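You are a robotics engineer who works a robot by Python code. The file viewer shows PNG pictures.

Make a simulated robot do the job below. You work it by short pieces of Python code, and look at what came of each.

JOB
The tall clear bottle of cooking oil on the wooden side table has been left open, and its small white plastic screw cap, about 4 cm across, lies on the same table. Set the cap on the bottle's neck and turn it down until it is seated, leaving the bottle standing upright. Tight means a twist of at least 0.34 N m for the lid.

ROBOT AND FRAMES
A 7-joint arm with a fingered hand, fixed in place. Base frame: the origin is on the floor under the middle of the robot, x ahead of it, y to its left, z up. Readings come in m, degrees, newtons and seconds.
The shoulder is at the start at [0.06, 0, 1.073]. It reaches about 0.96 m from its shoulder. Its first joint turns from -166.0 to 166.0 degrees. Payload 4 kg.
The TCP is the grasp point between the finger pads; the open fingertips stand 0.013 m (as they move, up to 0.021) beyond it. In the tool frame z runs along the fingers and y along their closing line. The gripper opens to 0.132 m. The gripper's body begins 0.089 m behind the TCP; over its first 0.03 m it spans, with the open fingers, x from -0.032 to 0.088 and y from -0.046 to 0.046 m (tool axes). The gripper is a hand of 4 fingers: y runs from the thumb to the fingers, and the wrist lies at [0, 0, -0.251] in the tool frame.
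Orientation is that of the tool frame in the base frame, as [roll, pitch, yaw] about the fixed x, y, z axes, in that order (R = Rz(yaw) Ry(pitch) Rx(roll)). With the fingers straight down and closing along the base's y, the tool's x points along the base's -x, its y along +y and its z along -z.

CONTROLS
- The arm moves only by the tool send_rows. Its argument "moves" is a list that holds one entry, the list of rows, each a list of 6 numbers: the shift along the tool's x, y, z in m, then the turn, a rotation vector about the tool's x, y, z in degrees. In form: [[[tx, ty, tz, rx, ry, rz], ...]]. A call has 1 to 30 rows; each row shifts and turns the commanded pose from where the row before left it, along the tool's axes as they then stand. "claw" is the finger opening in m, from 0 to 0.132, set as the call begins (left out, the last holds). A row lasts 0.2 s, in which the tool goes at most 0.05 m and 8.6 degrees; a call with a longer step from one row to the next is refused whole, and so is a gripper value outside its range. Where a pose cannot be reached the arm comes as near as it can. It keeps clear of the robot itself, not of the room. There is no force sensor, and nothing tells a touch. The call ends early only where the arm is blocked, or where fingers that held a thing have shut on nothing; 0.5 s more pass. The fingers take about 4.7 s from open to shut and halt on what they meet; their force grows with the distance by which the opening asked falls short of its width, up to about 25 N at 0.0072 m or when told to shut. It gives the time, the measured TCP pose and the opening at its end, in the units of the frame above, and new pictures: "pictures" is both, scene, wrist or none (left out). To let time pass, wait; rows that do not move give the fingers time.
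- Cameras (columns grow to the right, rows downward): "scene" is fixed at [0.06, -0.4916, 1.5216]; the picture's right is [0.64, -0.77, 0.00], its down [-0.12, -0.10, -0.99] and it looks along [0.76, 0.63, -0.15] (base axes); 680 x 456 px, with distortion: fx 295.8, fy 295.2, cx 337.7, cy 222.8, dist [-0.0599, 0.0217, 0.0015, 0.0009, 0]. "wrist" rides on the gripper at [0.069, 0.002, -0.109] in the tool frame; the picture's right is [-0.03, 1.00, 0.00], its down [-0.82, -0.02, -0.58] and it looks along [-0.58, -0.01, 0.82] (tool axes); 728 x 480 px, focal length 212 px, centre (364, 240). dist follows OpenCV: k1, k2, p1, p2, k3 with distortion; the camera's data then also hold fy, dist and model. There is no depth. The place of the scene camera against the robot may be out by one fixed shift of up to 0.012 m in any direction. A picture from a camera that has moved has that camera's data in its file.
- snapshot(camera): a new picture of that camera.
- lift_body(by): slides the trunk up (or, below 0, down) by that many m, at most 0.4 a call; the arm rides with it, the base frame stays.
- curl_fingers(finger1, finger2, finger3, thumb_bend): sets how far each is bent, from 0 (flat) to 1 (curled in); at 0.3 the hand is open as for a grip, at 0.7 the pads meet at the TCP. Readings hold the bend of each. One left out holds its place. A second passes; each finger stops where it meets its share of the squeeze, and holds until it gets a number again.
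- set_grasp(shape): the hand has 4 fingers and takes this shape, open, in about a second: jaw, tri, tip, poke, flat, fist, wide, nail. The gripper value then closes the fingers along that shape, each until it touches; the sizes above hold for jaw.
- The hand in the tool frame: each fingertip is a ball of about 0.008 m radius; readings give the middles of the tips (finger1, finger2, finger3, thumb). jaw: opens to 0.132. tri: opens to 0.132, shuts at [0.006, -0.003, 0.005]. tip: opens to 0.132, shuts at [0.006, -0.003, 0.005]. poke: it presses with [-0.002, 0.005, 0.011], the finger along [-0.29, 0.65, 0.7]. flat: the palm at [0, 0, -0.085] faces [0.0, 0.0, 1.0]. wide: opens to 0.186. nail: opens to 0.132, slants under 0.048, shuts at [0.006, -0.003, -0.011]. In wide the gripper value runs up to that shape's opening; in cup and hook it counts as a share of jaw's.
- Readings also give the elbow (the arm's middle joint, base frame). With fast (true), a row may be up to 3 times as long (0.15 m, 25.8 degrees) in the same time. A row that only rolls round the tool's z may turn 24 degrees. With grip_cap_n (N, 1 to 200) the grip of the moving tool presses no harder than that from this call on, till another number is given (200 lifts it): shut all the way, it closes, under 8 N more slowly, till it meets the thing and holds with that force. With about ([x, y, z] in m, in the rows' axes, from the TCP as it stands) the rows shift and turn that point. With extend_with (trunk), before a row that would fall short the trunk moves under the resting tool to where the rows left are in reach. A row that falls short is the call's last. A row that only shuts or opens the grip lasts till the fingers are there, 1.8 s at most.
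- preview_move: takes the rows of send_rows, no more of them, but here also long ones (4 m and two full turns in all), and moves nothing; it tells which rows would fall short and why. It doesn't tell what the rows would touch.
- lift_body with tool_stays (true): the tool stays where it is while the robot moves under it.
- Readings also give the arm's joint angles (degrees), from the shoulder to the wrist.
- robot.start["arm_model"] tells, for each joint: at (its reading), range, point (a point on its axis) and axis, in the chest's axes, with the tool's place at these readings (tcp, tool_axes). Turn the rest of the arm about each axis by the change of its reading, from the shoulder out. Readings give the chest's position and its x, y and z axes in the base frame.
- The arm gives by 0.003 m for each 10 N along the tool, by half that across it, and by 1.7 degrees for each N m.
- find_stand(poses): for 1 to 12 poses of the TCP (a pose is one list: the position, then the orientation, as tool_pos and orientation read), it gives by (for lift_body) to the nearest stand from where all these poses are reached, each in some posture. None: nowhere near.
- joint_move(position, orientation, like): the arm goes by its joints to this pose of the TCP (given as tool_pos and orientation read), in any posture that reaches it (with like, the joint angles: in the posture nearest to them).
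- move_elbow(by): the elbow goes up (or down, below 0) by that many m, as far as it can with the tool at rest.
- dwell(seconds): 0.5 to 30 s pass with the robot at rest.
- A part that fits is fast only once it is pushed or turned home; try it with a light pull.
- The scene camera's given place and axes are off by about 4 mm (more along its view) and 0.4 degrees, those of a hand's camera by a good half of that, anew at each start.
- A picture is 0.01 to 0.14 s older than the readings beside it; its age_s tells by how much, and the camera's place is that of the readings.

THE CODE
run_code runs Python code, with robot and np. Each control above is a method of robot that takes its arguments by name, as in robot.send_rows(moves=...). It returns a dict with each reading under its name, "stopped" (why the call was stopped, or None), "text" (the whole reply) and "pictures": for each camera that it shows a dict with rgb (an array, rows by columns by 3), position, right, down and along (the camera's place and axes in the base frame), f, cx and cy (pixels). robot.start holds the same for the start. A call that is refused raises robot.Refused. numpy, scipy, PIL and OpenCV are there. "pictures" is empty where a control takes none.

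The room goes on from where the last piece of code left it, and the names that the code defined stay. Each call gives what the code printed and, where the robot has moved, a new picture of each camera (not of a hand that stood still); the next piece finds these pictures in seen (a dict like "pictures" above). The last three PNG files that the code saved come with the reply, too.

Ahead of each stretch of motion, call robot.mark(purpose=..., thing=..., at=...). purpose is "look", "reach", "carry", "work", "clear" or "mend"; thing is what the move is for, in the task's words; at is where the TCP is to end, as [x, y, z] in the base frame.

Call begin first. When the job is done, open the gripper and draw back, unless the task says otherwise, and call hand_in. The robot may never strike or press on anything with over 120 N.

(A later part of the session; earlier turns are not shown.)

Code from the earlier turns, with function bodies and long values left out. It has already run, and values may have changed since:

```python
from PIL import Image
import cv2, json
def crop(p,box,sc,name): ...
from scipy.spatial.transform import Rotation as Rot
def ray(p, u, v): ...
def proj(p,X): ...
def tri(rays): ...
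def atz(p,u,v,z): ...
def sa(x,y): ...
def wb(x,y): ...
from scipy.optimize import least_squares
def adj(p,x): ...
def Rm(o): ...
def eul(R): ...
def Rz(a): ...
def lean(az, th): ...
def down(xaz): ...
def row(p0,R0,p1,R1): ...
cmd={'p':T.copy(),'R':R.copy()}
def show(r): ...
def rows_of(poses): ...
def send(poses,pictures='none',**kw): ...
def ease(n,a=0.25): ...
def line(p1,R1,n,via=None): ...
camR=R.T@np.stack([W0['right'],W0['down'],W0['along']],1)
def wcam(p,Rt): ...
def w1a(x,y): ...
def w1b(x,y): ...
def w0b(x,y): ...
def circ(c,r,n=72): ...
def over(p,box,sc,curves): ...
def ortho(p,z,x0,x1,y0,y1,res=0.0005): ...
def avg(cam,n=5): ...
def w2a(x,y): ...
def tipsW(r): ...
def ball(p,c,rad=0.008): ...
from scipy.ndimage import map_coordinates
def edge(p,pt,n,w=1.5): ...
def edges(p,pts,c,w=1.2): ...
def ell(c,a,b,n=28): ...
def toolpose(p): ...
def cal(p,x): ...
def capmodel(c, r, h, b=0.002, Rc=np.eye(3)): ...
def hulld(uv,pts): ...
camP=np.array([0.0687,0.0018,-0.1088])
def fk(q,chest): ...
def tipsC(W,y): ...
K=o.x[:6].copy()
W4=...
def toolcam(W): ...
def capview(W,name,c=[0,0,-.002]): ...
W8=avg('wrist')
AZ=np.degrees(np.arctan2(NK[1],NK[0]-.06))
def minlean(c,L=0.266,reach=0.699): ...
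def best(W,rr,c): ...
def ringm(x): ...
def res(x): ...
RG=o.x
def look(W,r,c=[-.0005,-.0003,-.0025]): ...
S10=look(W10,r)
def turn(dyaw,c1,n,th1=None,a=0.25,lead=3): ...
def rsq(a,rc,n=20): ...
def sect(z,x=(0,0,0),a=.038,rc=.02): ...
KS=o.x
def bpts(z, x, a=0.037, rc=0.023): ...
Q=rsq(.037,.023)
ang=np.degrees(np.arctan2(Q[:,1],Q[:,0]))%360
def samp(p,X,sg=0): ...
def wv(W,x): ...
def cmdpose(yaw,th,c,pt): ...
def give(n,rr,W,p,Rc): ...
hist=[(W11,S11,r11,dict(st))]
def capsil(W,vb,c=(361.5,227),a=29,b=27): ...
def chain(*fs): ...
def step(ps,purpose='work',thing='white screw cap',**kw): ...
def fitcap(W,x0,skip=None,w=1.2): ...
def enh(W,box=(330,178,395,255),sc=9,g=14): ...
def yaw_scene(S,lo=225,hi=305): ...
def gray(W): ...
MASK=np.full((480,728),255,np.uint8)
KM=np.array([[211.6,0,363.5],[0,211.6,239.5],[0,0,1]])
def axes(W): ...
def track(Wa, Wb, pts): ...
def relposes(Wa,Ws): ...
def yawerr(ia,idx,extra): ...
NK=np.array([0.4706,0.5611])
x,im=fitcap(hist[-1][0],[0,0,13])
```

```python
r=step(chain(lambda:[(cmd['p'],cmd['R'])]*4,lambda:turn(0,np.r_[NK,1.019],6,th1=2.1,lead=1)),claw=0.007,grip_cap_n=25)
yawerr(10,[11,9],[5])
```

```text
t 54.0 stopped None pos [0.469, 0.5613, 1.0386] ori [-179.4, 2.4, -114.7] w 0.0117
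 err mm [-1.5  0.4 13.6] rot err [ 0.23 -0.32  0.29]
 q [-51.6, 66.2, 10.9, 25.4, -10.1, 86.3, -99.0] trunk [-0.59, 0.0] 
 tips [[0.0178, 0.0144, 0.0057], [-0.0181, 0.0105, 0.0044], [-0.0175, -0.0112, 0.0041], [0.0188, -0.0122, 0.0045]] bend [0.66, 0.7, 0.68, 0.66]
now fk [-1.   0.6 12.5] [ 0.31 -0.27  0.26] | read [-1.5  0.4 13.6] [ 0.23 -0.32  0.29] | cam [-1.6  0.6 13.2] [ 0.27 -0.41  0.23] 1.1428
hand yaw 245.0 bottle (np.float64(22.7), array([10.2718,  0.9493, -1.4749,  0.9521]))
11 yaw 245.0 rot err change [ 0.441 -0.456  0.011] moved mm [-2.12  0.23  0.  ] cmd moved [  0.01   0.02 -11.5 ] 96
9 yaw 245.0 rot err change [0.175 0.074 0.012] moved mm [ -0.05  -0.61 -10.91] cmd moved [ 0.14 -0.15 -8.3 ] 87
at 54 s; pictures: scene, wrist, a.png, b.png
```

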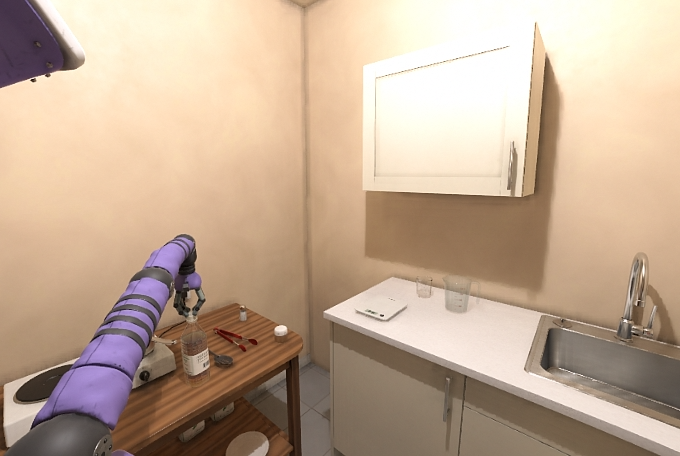

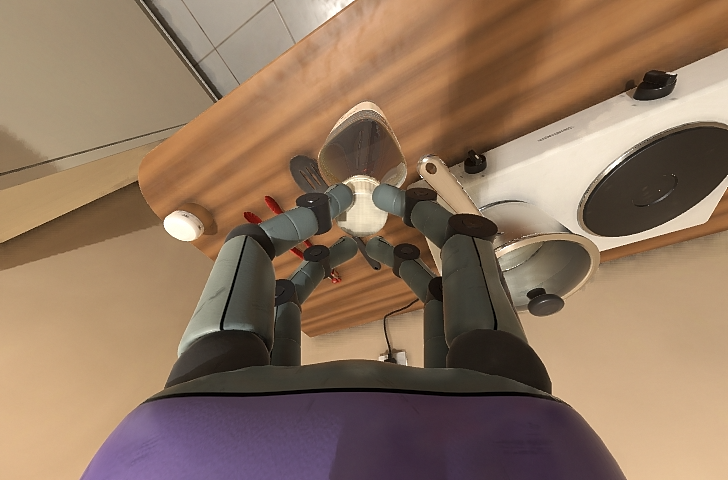

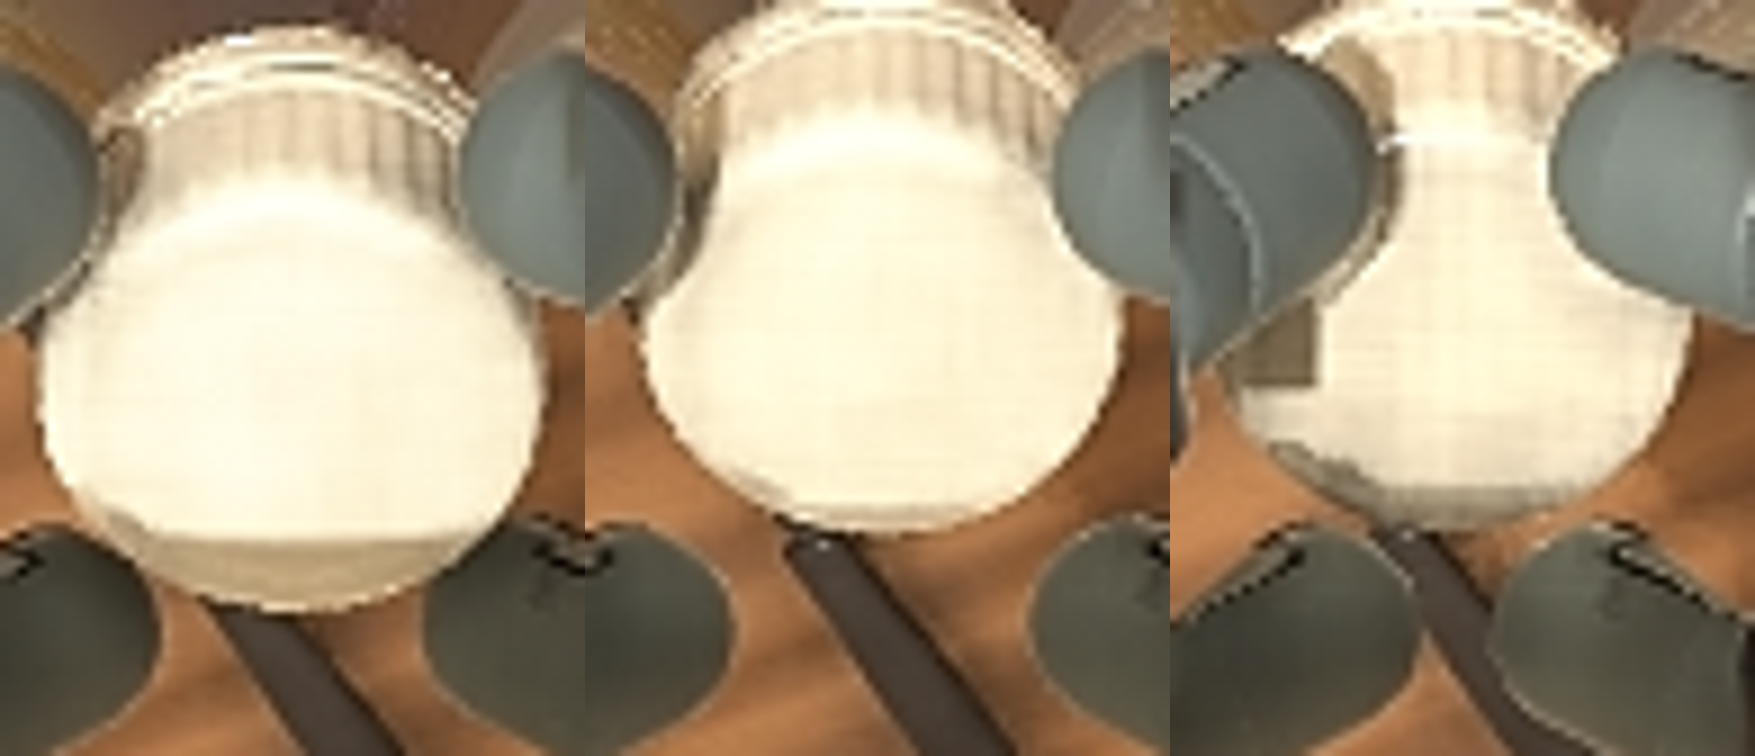

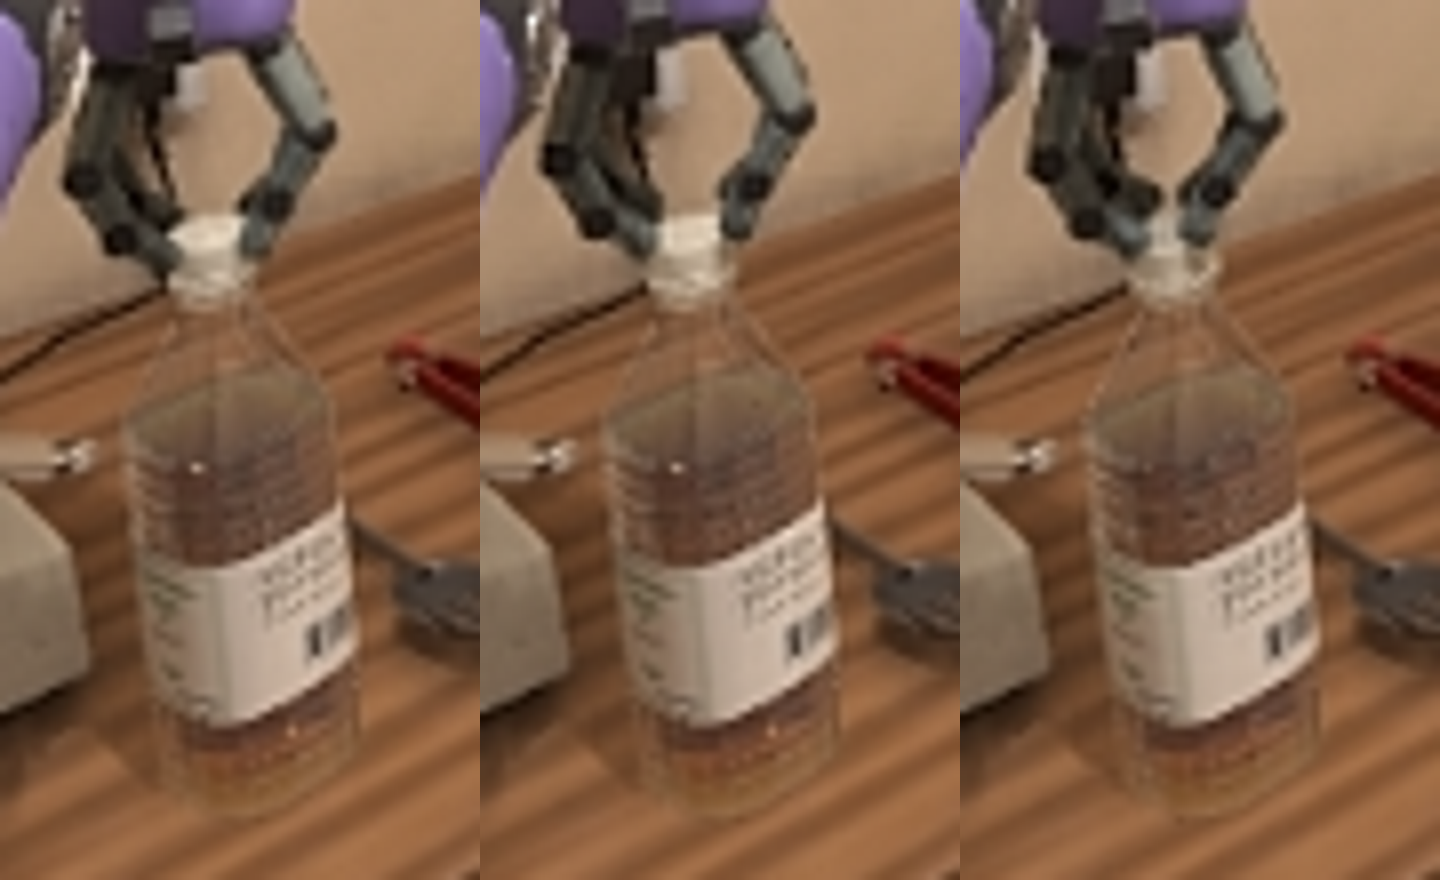

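```python
r=step(turn(9,np.r_[NK,1.019],3,a=.1))
yawerr(11,[12,10],[5])
```

```text
t 54.8 stopped None pos [0.4721, 0.5607, 1.039] ori [-179.7, 2.5, -123.5] w 0.0121
 err mm [ 1.6 -0.2 14. ] rot err [ 0.21 -0.41  0.49]
 q [-51.7, 66.0, 9.9, 25.8, -9.4, 86.0, -90.6] trunk [-0.59, 0.0] 
 tips [[0.0178, 0.0144, 0.0057], [-0.0174, 0.0092, 0.0036], [-0.0184, -0.0129, 0.0046], [0.0188, -0.0122, 0.0045]] bend [0.67, 0.7, 0.68, 0.66]
now fk [ 0.6 -0.6 12.7] [ 0.2  -0.5   0.61] | read [ 1.6 -0.2 14. ] [ 0.21 -0.41  0.49] | cam [ 0.7 -0.4 13.8] [ 0.27 -0.52  0.66] 1.1434
hand yaw 236.0 bottle (np.float64(18.7), array([ 3.9281,  0.9829, -3.9438,  0.9784]))
12 yaw 236.0 rot err change [ 0.033 -0.167  0.324] moved mm [-0.48 -1.02 -0.56] cmd moved [0. 0. 0.] 41
10 yaw 245.0 rot err change [-0.463  0.482 -0.005] moved mm [ 1.87  0.23 -0.36] cmd moved [-0.01 -0.02 11.5 ] 92
at 55 s; pictures: scene, wrist, a.png, b.png
```

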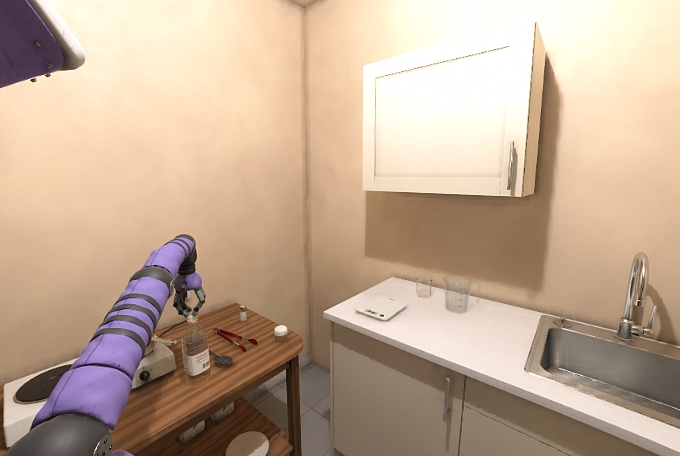

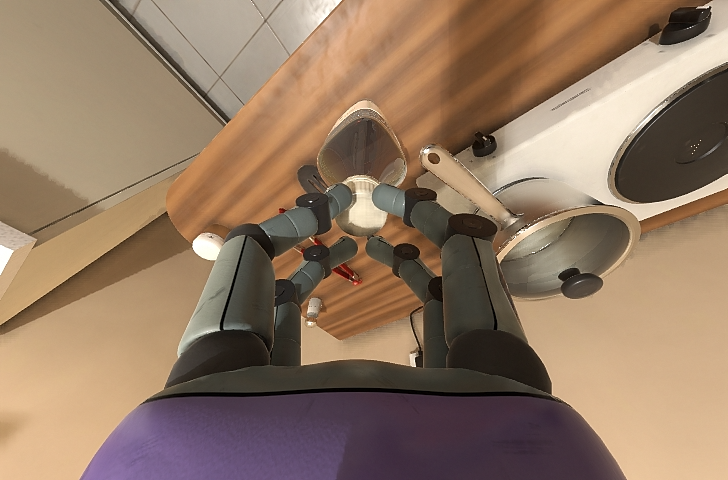

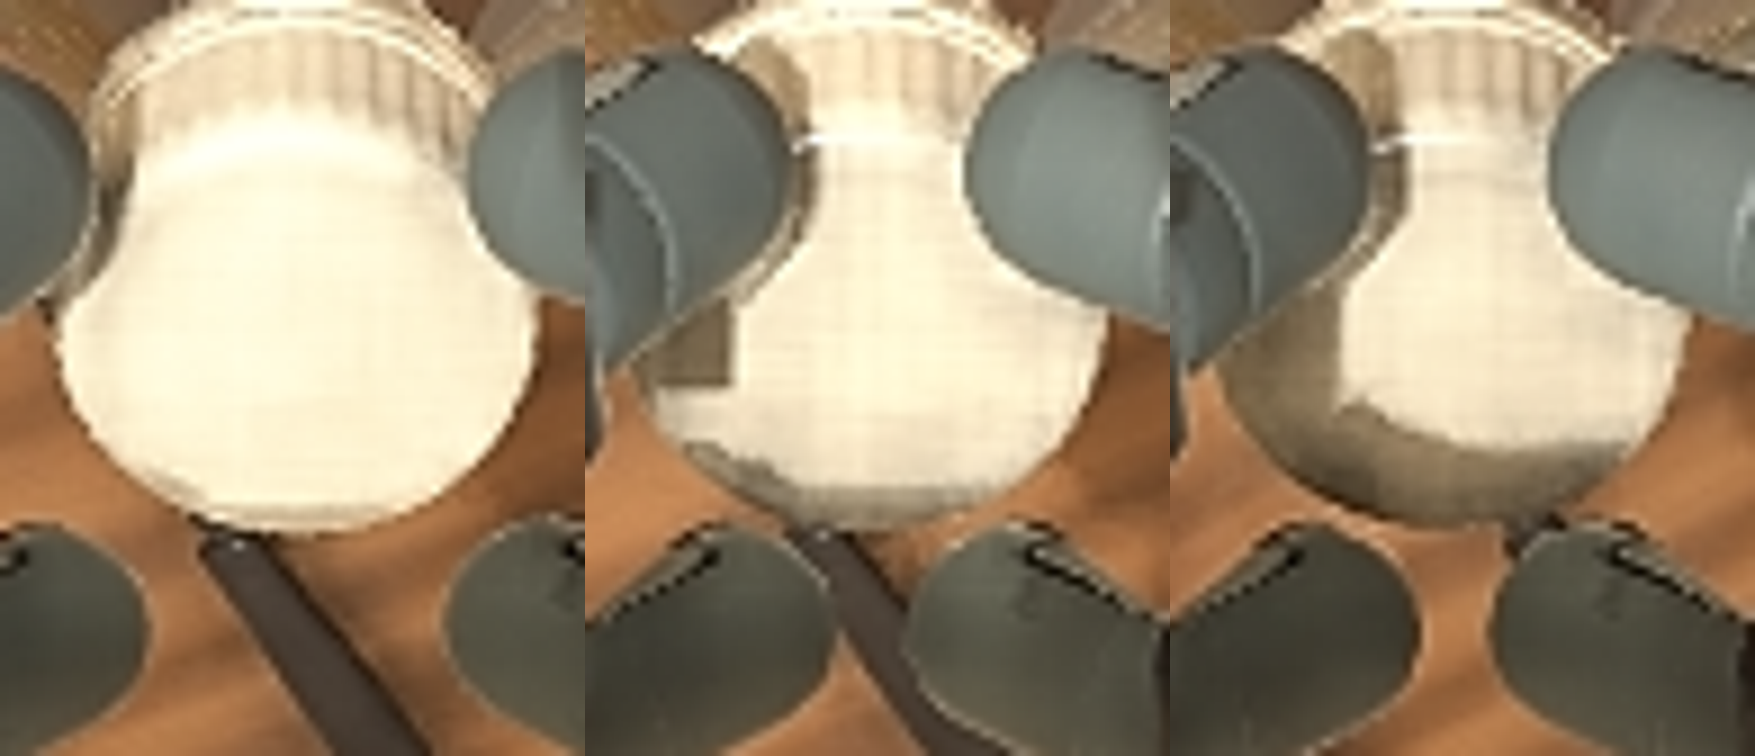

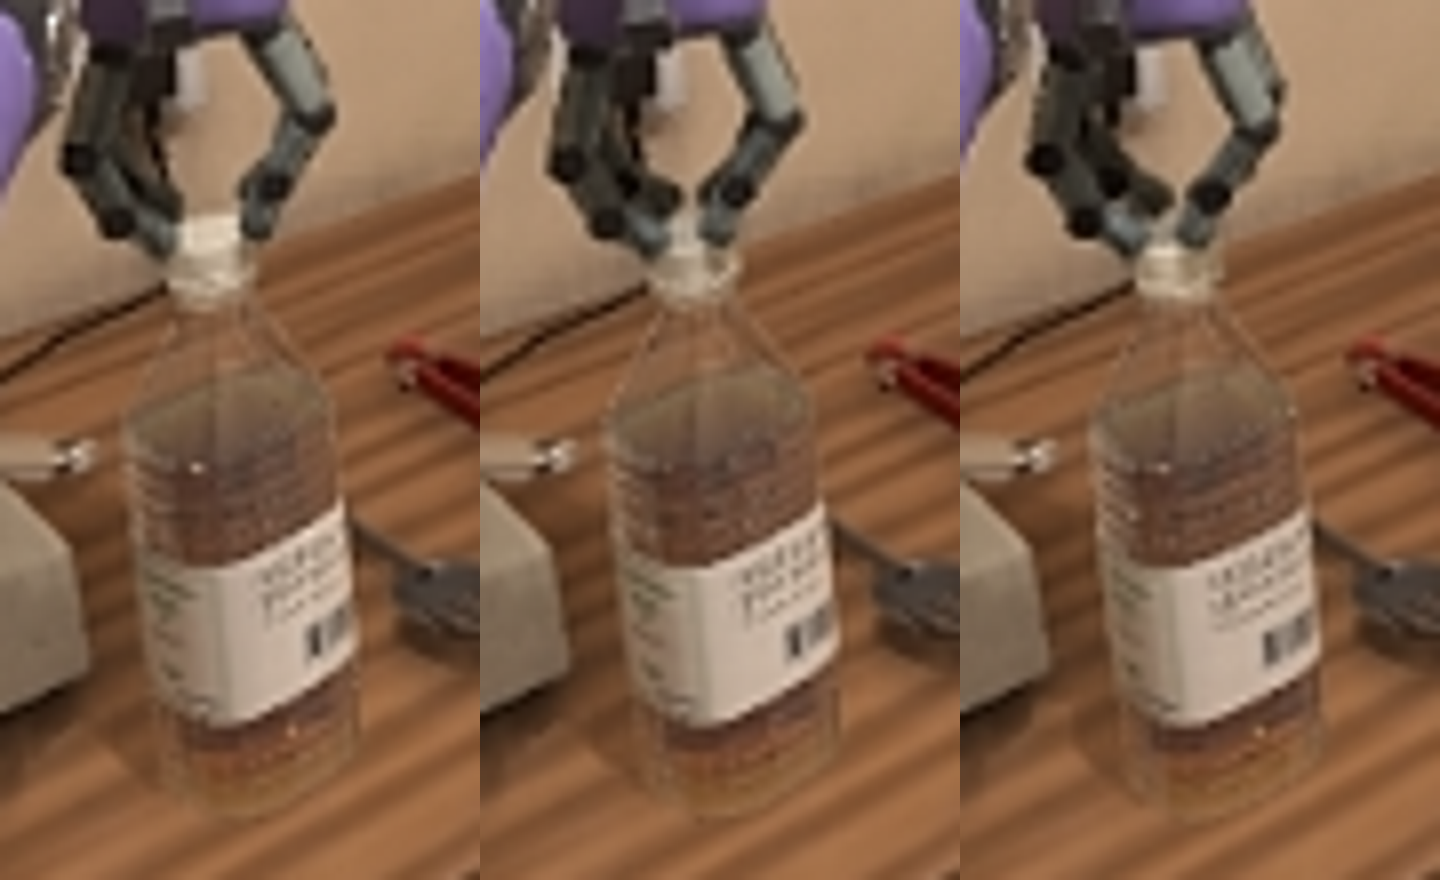

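```python
def unwrap(W,x,az=np.arange(-40,40.01,.25)):
    q=toolcam(W);Rt=toolpose(W)[1];up=Rt.T@[0,0,1];ex=np.array([1.,0,0]);ex-=up*(ex@up);ey=np.cross(ex,up)
    rows=[]
    for h in np.linspace(.005,.015,24):
        X=np.array(x)/1e3-h*up+.0178*(np.outer(np.cos(np.radians(az)),ex)+np.outer(np.sin(np.radians(az)),ey))
        uv=proj(q,X)-.5;rows.append(map_coordinates(W['rgb'].astype(float).mean(2),[uv[:,1],uv[:,0]],order=3))
    return az,np.array(rows)
out=[]
for n,W,x in(('W4',W4,[-.7,-2.6,-2.5]),('W8',W8,[-.4,-.4,-2.6]),('3',hist[3][0],[0,-.4,6.5]),('4',hist[4][0],[0,-.3,4]),('5',hist[5][0],[0,-.3,4]),('8',hist[8][0],[.2,0,4]),('9',hist[9][0],[.2,.15,3.9]),('10',hist[10][0],[-.6,.4,15]),('11',hist[11][0],[-.6,0,15]),('12',hist[12][0],[-.6,0,15])):
    az,U=unwrap(W,x);U=U-cv2.GaussianBlur(U,(0,0),sigmaX=24,sigmaY=.1);pr=U.mean(0);w=np.where(abs(az)<19,np.cos(az/19*np.pi/2),0)
    Ns=np.arange(20,130);F=np.array([np.sum(pr*w*np.exp(-1j*np.radians(az)*N)) for N in Ns])/w.sum()
    pk=[i for i in range(1,len(Ns)-1) if abs(F[i])>max(abs(F[i-1]),abs(F[i+1]))];pk.sort(key=lambda i:-abs(F[i]))
    print(n,[(int(Ns[i]),round(abs(F[i]),1),int(np.angle(F[i],deg=True))) for i in pk[:3]])
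    out.append(np.clip(128+5*U,0,255));out.append(np.zeros((2,len(az))))
Image.fromarray(np.vstack(out).astype(np.uint8)).resize((1284,1040)).save('a.png')
Image.fromarray(np.vstack([np.hstack([np.array(over(hist[i][0],(310,95,415,195),5,[])) for i in L]) for L in((5,6,7),(8,11,12))])).save('b.png')
```

```text
W4 [(41, np.float64(4.7), -74), (74, np.float64(1.0), -15), (115, np.float64(0.2), 98)]
W8 [(40, np.float64(5.0), 81), (58, np.float64(1.2), -17), (80, np.float64(0.8), -1)]
3 [(40, np.float64(5.7), -50), (77, np.float64(1.0), 89), (57, np.float64(0.6), 114)]
4 [(41, np.float64(2.7), 23), (76, np.float64(1.0), -145), (58, np.float64(0.6), 175)]
5 [(40, np.float64(6.2), -168), (24, np.float64(1.5), -46), (67, np.float64(1.2), -114)]
8 [(39, np.float64(3.7), -175), (82, np.float64(0.5), -163), (68, np.float64(0.4), 113)]
9 [(40, np.float64(3.3), 125), (75, np.float64(0.8), 38), (59, np.float64(0.2), -158)]
10 [(39, np.float64(3.9), 115), (21, np.float64(0.5), -52), (75, np.float64(0.4), 44)]
11 [(42, np.float64(4.8), 178), (78, np.float64(1.2), -122), (59, np.float64(0.9), 46)]
12 [(33, np.float64(6.1), -87), (59, np.float64(1.0), -58), (79, np.float64(0.7), -79)]
at 55 s; pictures: a.png, b.png
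```

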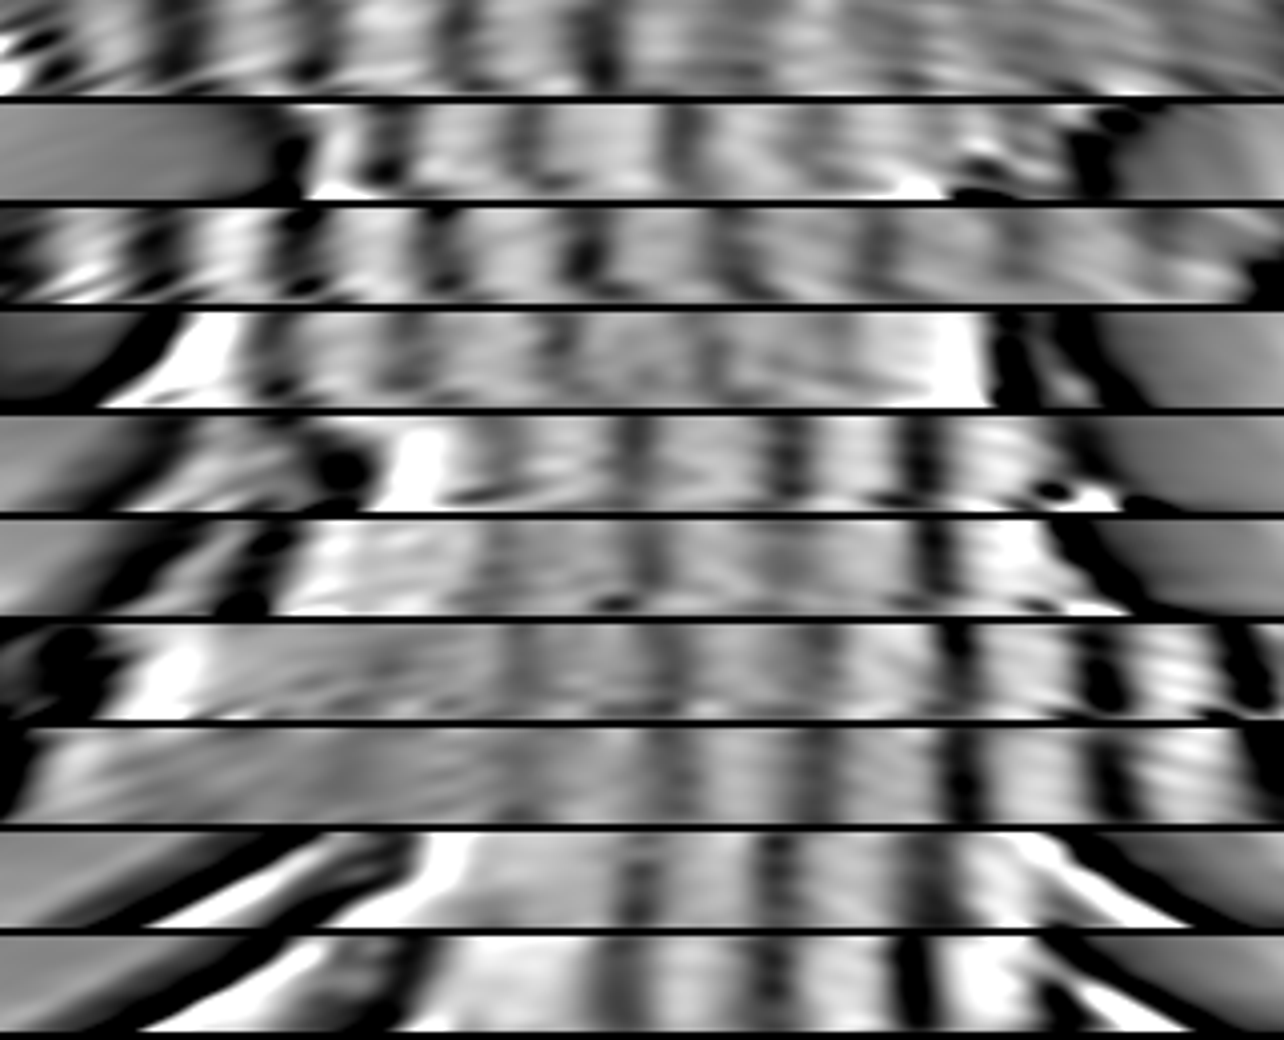

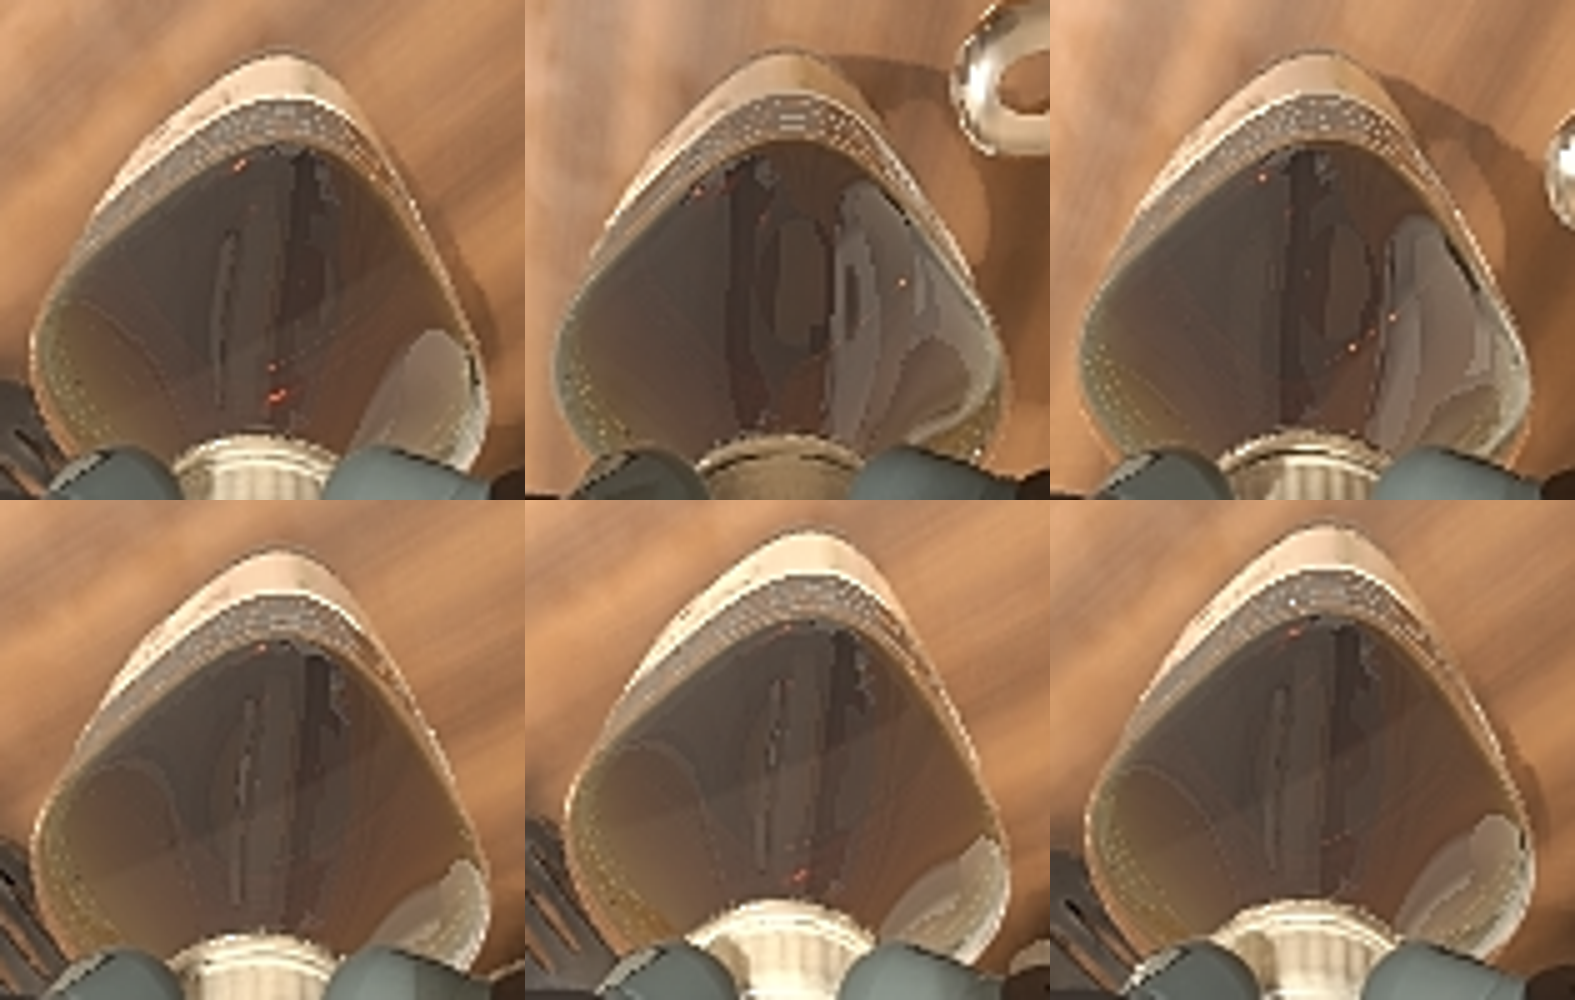

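```python
r=step(turn(8,np.r_[NK,1.019],5,a=.3))
yawerr(12,[13,11],[10])
```

```text
t 56.1 stopped None pos [0.4696, 0.5583, 1.0385] ori [-179.7, 2.3, -131.6] w 0.012
 err mm [-0.9 -2.6 13.5] rot err [-0.18 -0.52  0.38]
 q [-52.0, 66.0, 8.9, 25.8, -8.7, 86.3, -82.6] trunk [-0.59, 0.0] 
 tips [[0.0178, 0.0144, 0.0057], [-0.0174, 0.0092, 0.0036], [-0.0184, -0.0129, 0.0046], [0.0188, -0.0122, 0.0045]] bend [0.67, 0.7, 0.68, 0.66]
now fk [-0.4 -1.8 12.3] [-0.22 -0.47  0.48] | read [-0.9 -2.6 13.5] [-0.18 -0.52  0.38] | cam [-2.  -1.5 13. ] [-0.06 -0.61  0.48] 1.1434
hand yaw 228.0 bottle (np.float64(22.4), array([-3.6314, -0.3437, -4.6917,  0.9998]))
13 yaw 228.0 rot err change [-0.331  0.057 -0.067] moved mm [-3.93  1.15 -0.3 ] cmd moved [0. 0. 0.] 64
11 yaw 245.0 rot err change [-0.004  0.135 -0.339] moved mm [0.75 0.47 0.82] cmd moved [0. 0. 0.] 57
at 56 s; pictures: scene, wrist, a.png, b.png
```

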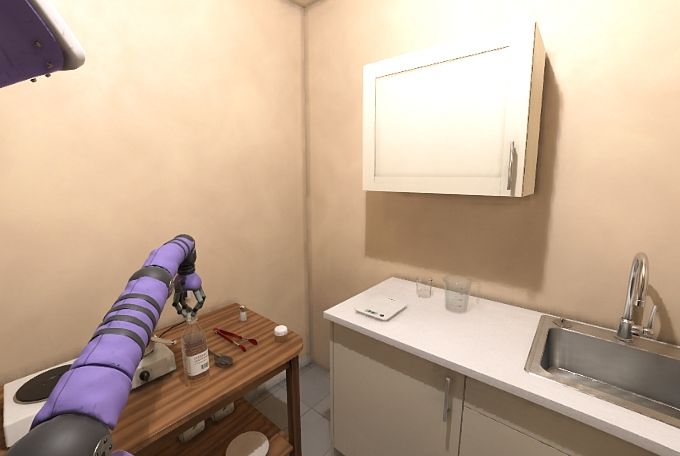

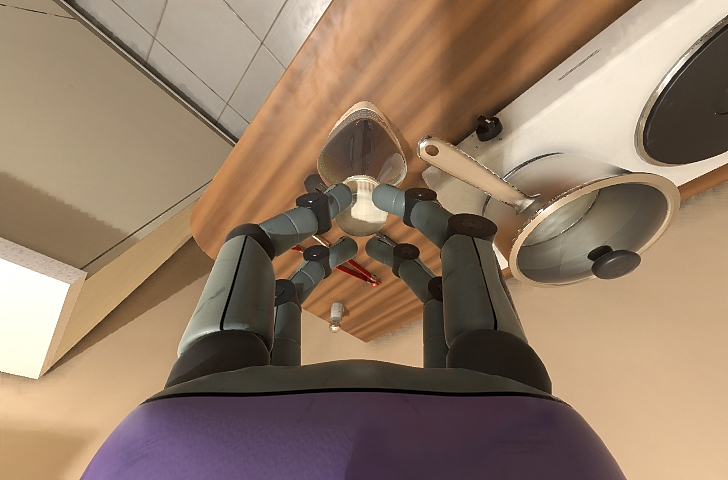

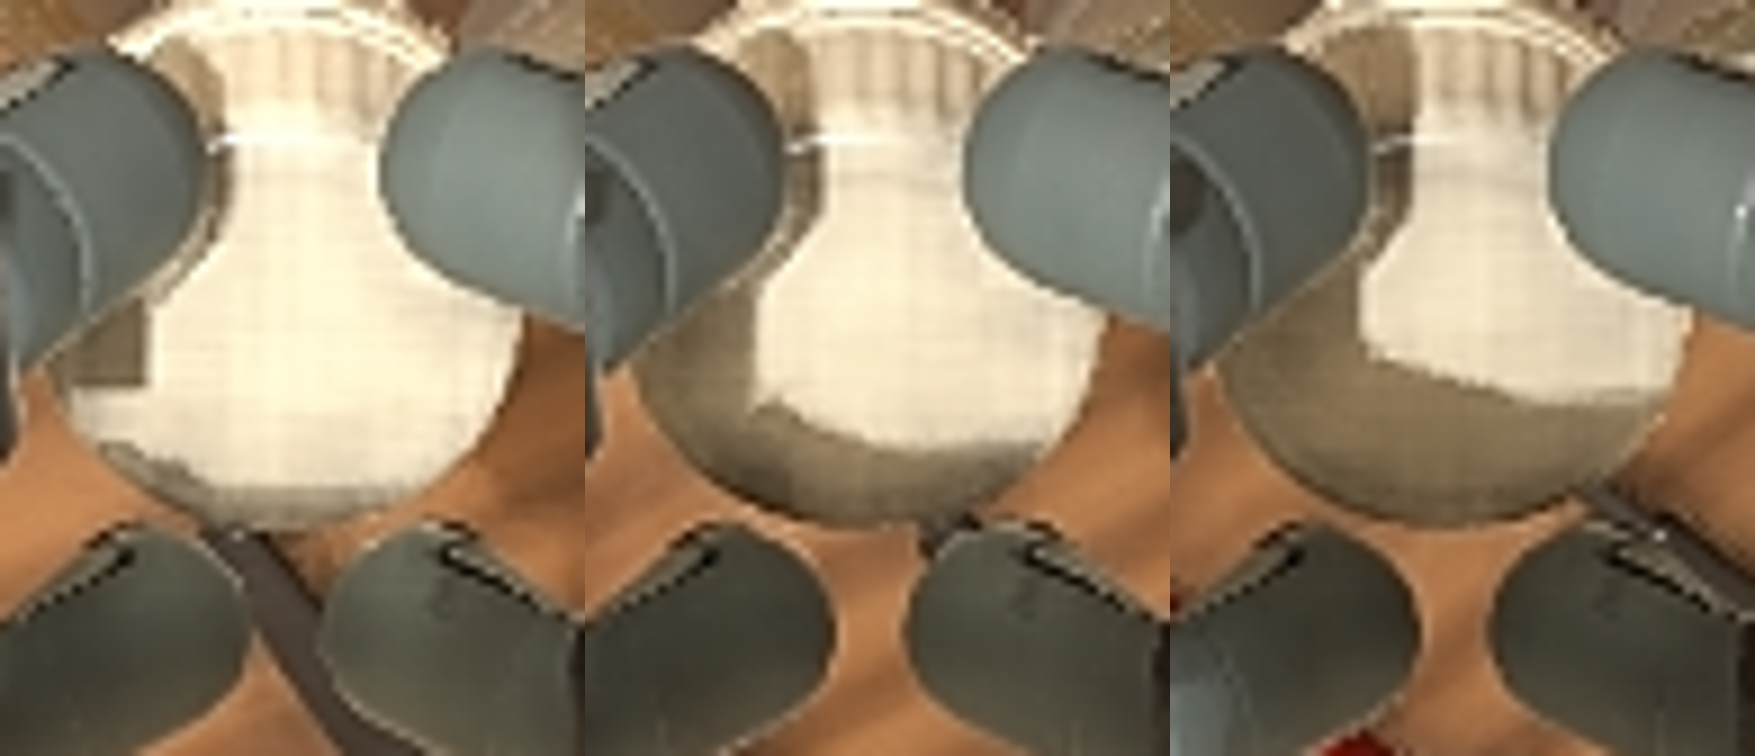

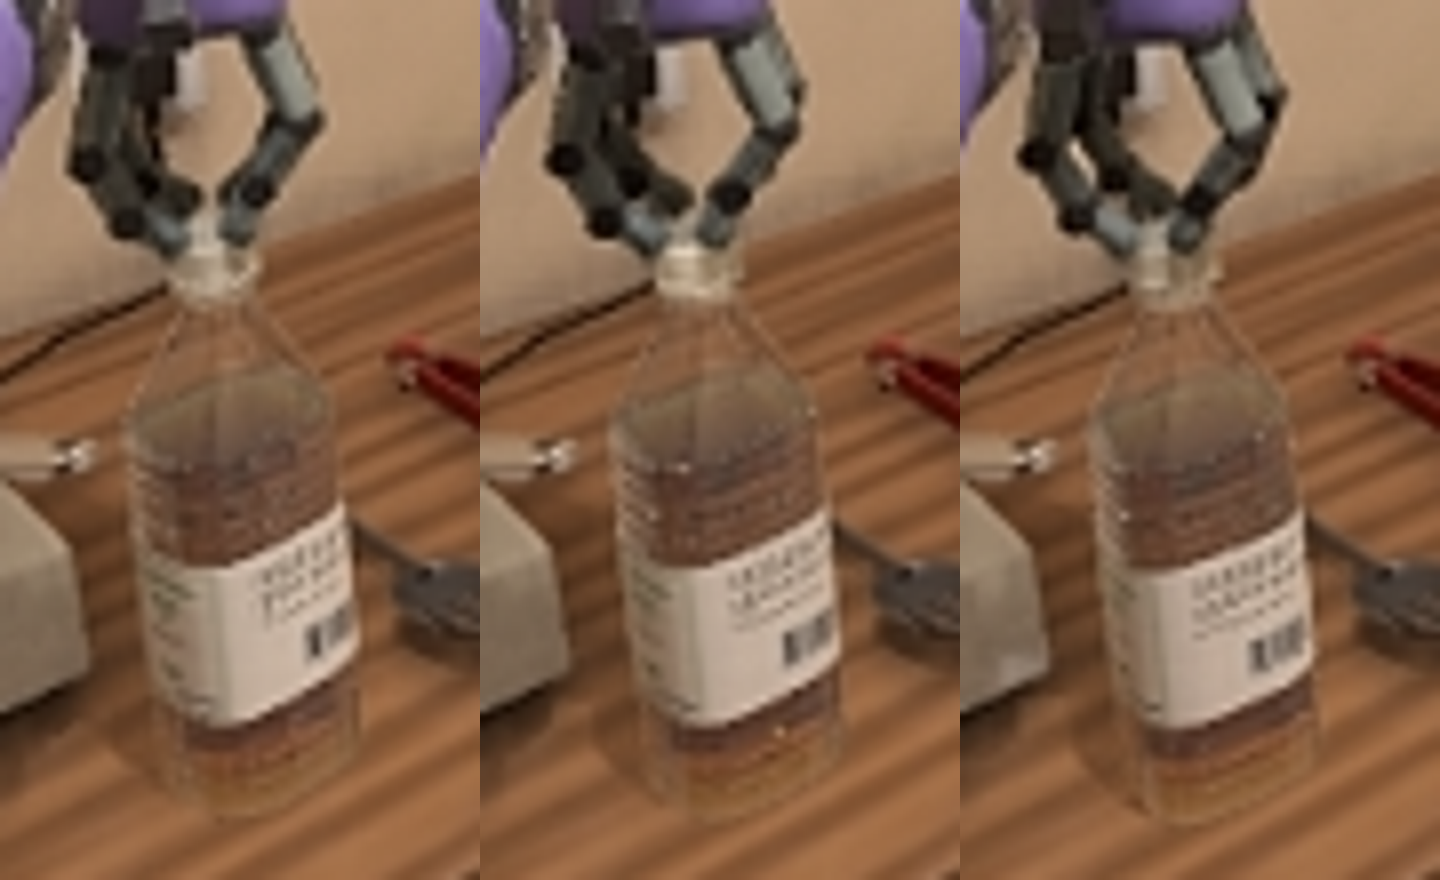

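```python
Image.fromarray(np.hstack([np.array(over(hist[i][0],(312,95,412,195),9,[])) for i in (10,13)])).save('a.png')
Image.fromarray(np.hstack([np.array(over(hist[i][1],(175,305,220,395),9,[])) for i in (10,11,12,13)])).save('b.png')
```

```text
at 56 s; pictures: a.png, b.png
```

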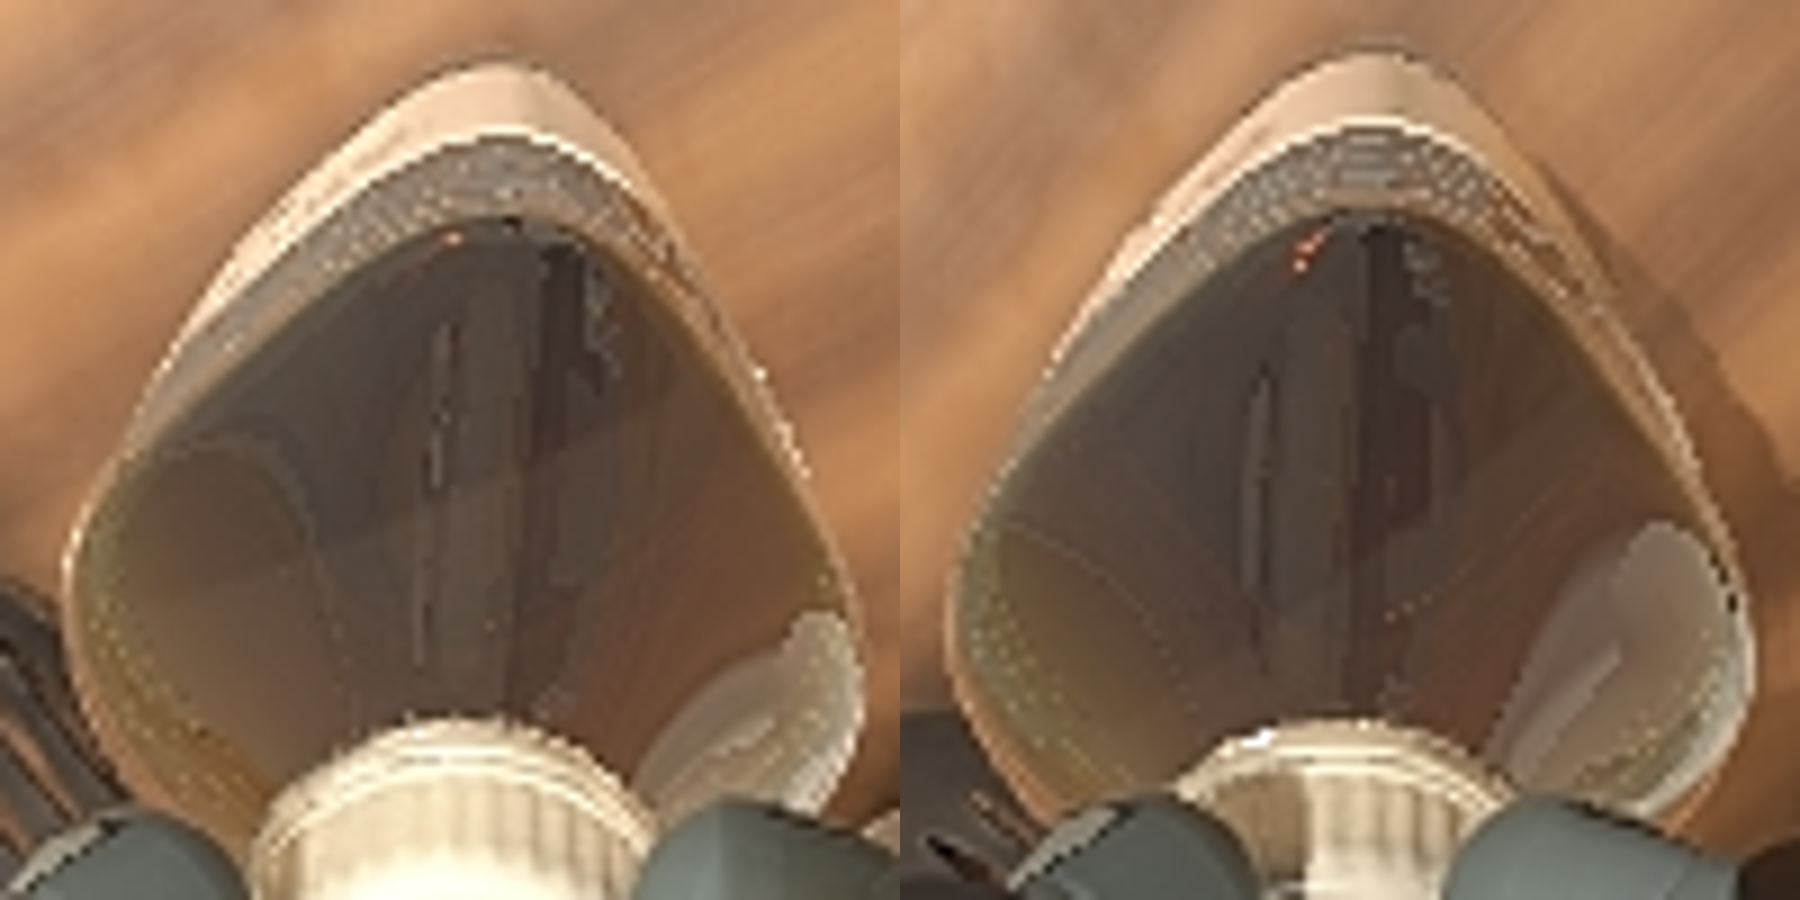

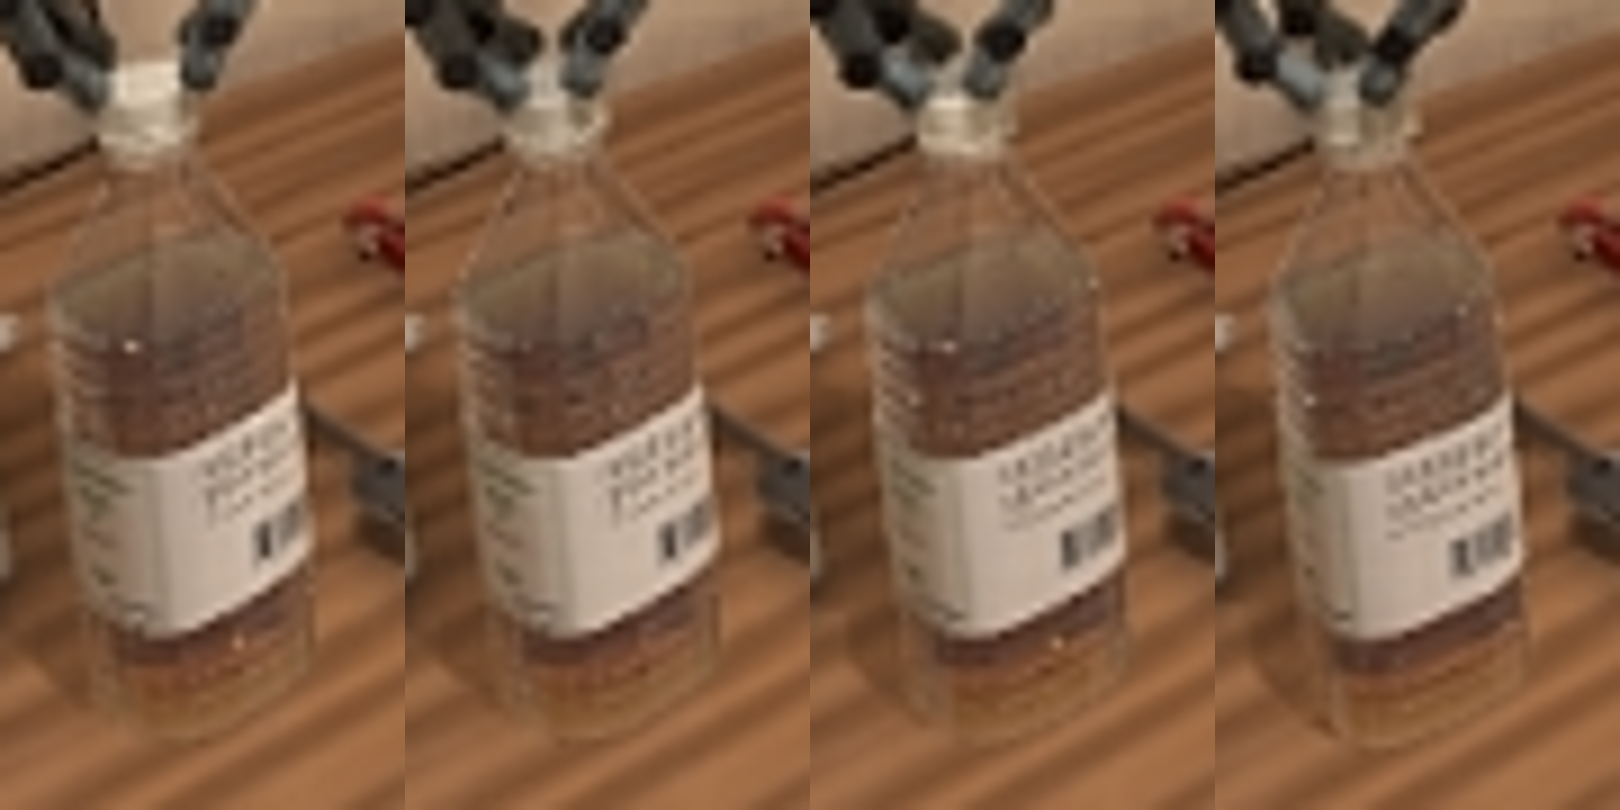

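```python
from scipy.interpolate import splprep,splev
def handR(i):
    W,_,rr=hist[i][:3];return Rot.from_matrix([toolpose(W)[1],Rm(rr['orientation']),fk(rr['joint angles'],[0,0,0])[1]]).mean().as_matrix()
def camrel(i):return cal(dict(hist[i][0],**wcam(np.zeros(3),handR(i))),K)
curves=[(.785,[(310,180),(360,130),(410,90),(455,68),(500,62),(540,72),(580,105),(610,145)]),
(.862,[(230,310),(280,260),(340,205),(400,165),(450,142),(505,135),(560,148),(610,182),(645,225)]),
(.928,[(150,465),(220,390),(300,315),(380,255),(440,225),(505,217),(570,235),(630,280),(690,350),(750,430),(800,510)]),
(1.005,[(300,790),(340,750),(395,728),(450,720),(510,727),(565,755),(610,795)])]
q0=camrel(10);ZH=1.0385;CV=[]
def normals(uv):
    t=np.gradient(uv,axis=0);n=np.c_[t[:,1],-t[:,0]];return n/np.linalg.norm(n,axis=1)[:,None]
for z,pts in curves[:3]:
    uv=np.array(splev(np.linspace(0,1,40),splprep((np.array(pts)/9+[312,95]).T,s=.3)[0])).T;n=normals(uv)
    e=np.array([edge(q0,a,b,1.) for a,b in zip(uv,n)]);d=((e-uv)*n).sum(1);t=np.linspace(-1,1,40)
    uv=uv+n*np.polyval(np.polyfit(t,d,6),t)[:,None];CV.append(np.array([atz(q0,*a,z-ZH) for a in uv]))
t=np.radians(np.linspace(10,170,40));uv=np.array([362.9,215])+np.c_[26.8*np.cos(t),22.3*np.sin(t)];n=normals(uv)
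e=np.array([edge(q0,a,b,1.5) for a,b in zip(uv,n)]);d=((e-uv)*n).sum(1);uv=uv+n*np.polyval(np.polyfit(t,d,5),t)[:,None]
CV.append(np.array([atz(q0,*a,1.0235-ZH) for a in uv]))
cc=least_squares(lambda x:np.linalg.norm(CV[3][:,:2]-x[:2],axis=1)-x[2],[0,0,.018]).x;print(cc);C0=np.r_[cc[:2],1.0235-ZH]
def botpose(i,x0=None):
    q=camrel(i);md=lambda x:[(X-C0)@(Rot.from_rotvec([x[3],x[4],0],degrees=True).as_matrix()@Rz(x[5])).T+C0+x[:3]/1e3 for X in CV]
    x=np.array([0,0,(ZH-hist[i][2]['tool_pos'][2])*1e3,0,0,yaw_scene(hist[i][1])[1][0]-10.7]);z0=x[2]
    for w in(2,1.5,1,.8):
        UV=[proj(q,X) for X in md(x)];N=[normals(u) for u in UV];E=[np.array([edge(q,a,b,w) for a,b in zip(u,n)]) for u,n in zip(UV,N)]
        o=least_squares(lambda x:np.r_[np.concatenate([((proj(q,X)-e)*n).sum(1) for X,e,n in zip(md(x),E,N)])/.25,(x[2]-z0)/.7],x,loss='soft_l1');x=o.x
    return x,o.fun.std()
for i in range(5,14):
    x,sd=botpose(i);print(i,'cap rel hand',(x[:3]+C0*1e3).round(1),'top minus base mm',(np.radians([x[4],-x[3]])*273).round(1),'yaw',round(x[5]+10.7,1),'hand-bottle',round(eul(handR(i))[2]%360-x[5]-10.7,1),round(sd,1))
```

```text
[-0.0002  0.0003  0.0176]
5 cap rel hand [ 1.2  0.4 -6.1] top minus base mm [-1.2 -1.5] yaw -2.7 hand-bottle 237.8 1.2
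6 cap rel hand [ 1.  -0.1 -5.8] top minus base mm [-0.4  0. ] yaw -36.9 hand-bottle 231.9 1.2
7 cap rel hand [ 1.1 -0.  -6.6] top minus base mm [-0.5 -0.2] yaw -24.1 hand-bottle 235.0 1.2
8 cap rel hand [ 0.7  0.4 -6.2] top minus base mm [-0.4 -0.7] yaw 9.7 hand-bottle 235.6 1.1
9 cap rel hand [ 0.2  0.7 -6. ] top minus base mm [-0.4 -0.3] yaw 9.9 hand-bottle 235.4 1.0
10 cap rel hand [ -0.3   0.  -14.6] top minus base mm [-0.1 -0.3] yaw 10.0 hand-bottle 235.2 0.9
11 cap rel hand [  0.9  -0.4 -15.3] top minus base mm [-0.8 -0.9] yaw 8.6 hand-bottle 236.6 1.1
12 cap rel hand [  0.9  -0.4 -15.1] top minus base mm [-0.7  0.3] yaw 3.0 hand-bottle 233.6 1.0
13 cap rel hand [  0.7  -0.8 -14.9] top minus base mm [-1.1  0.4] yaw -3.6 hand-bottle 232.1 1.0
at 56 s; pictures: none, as the robot has not moved
```

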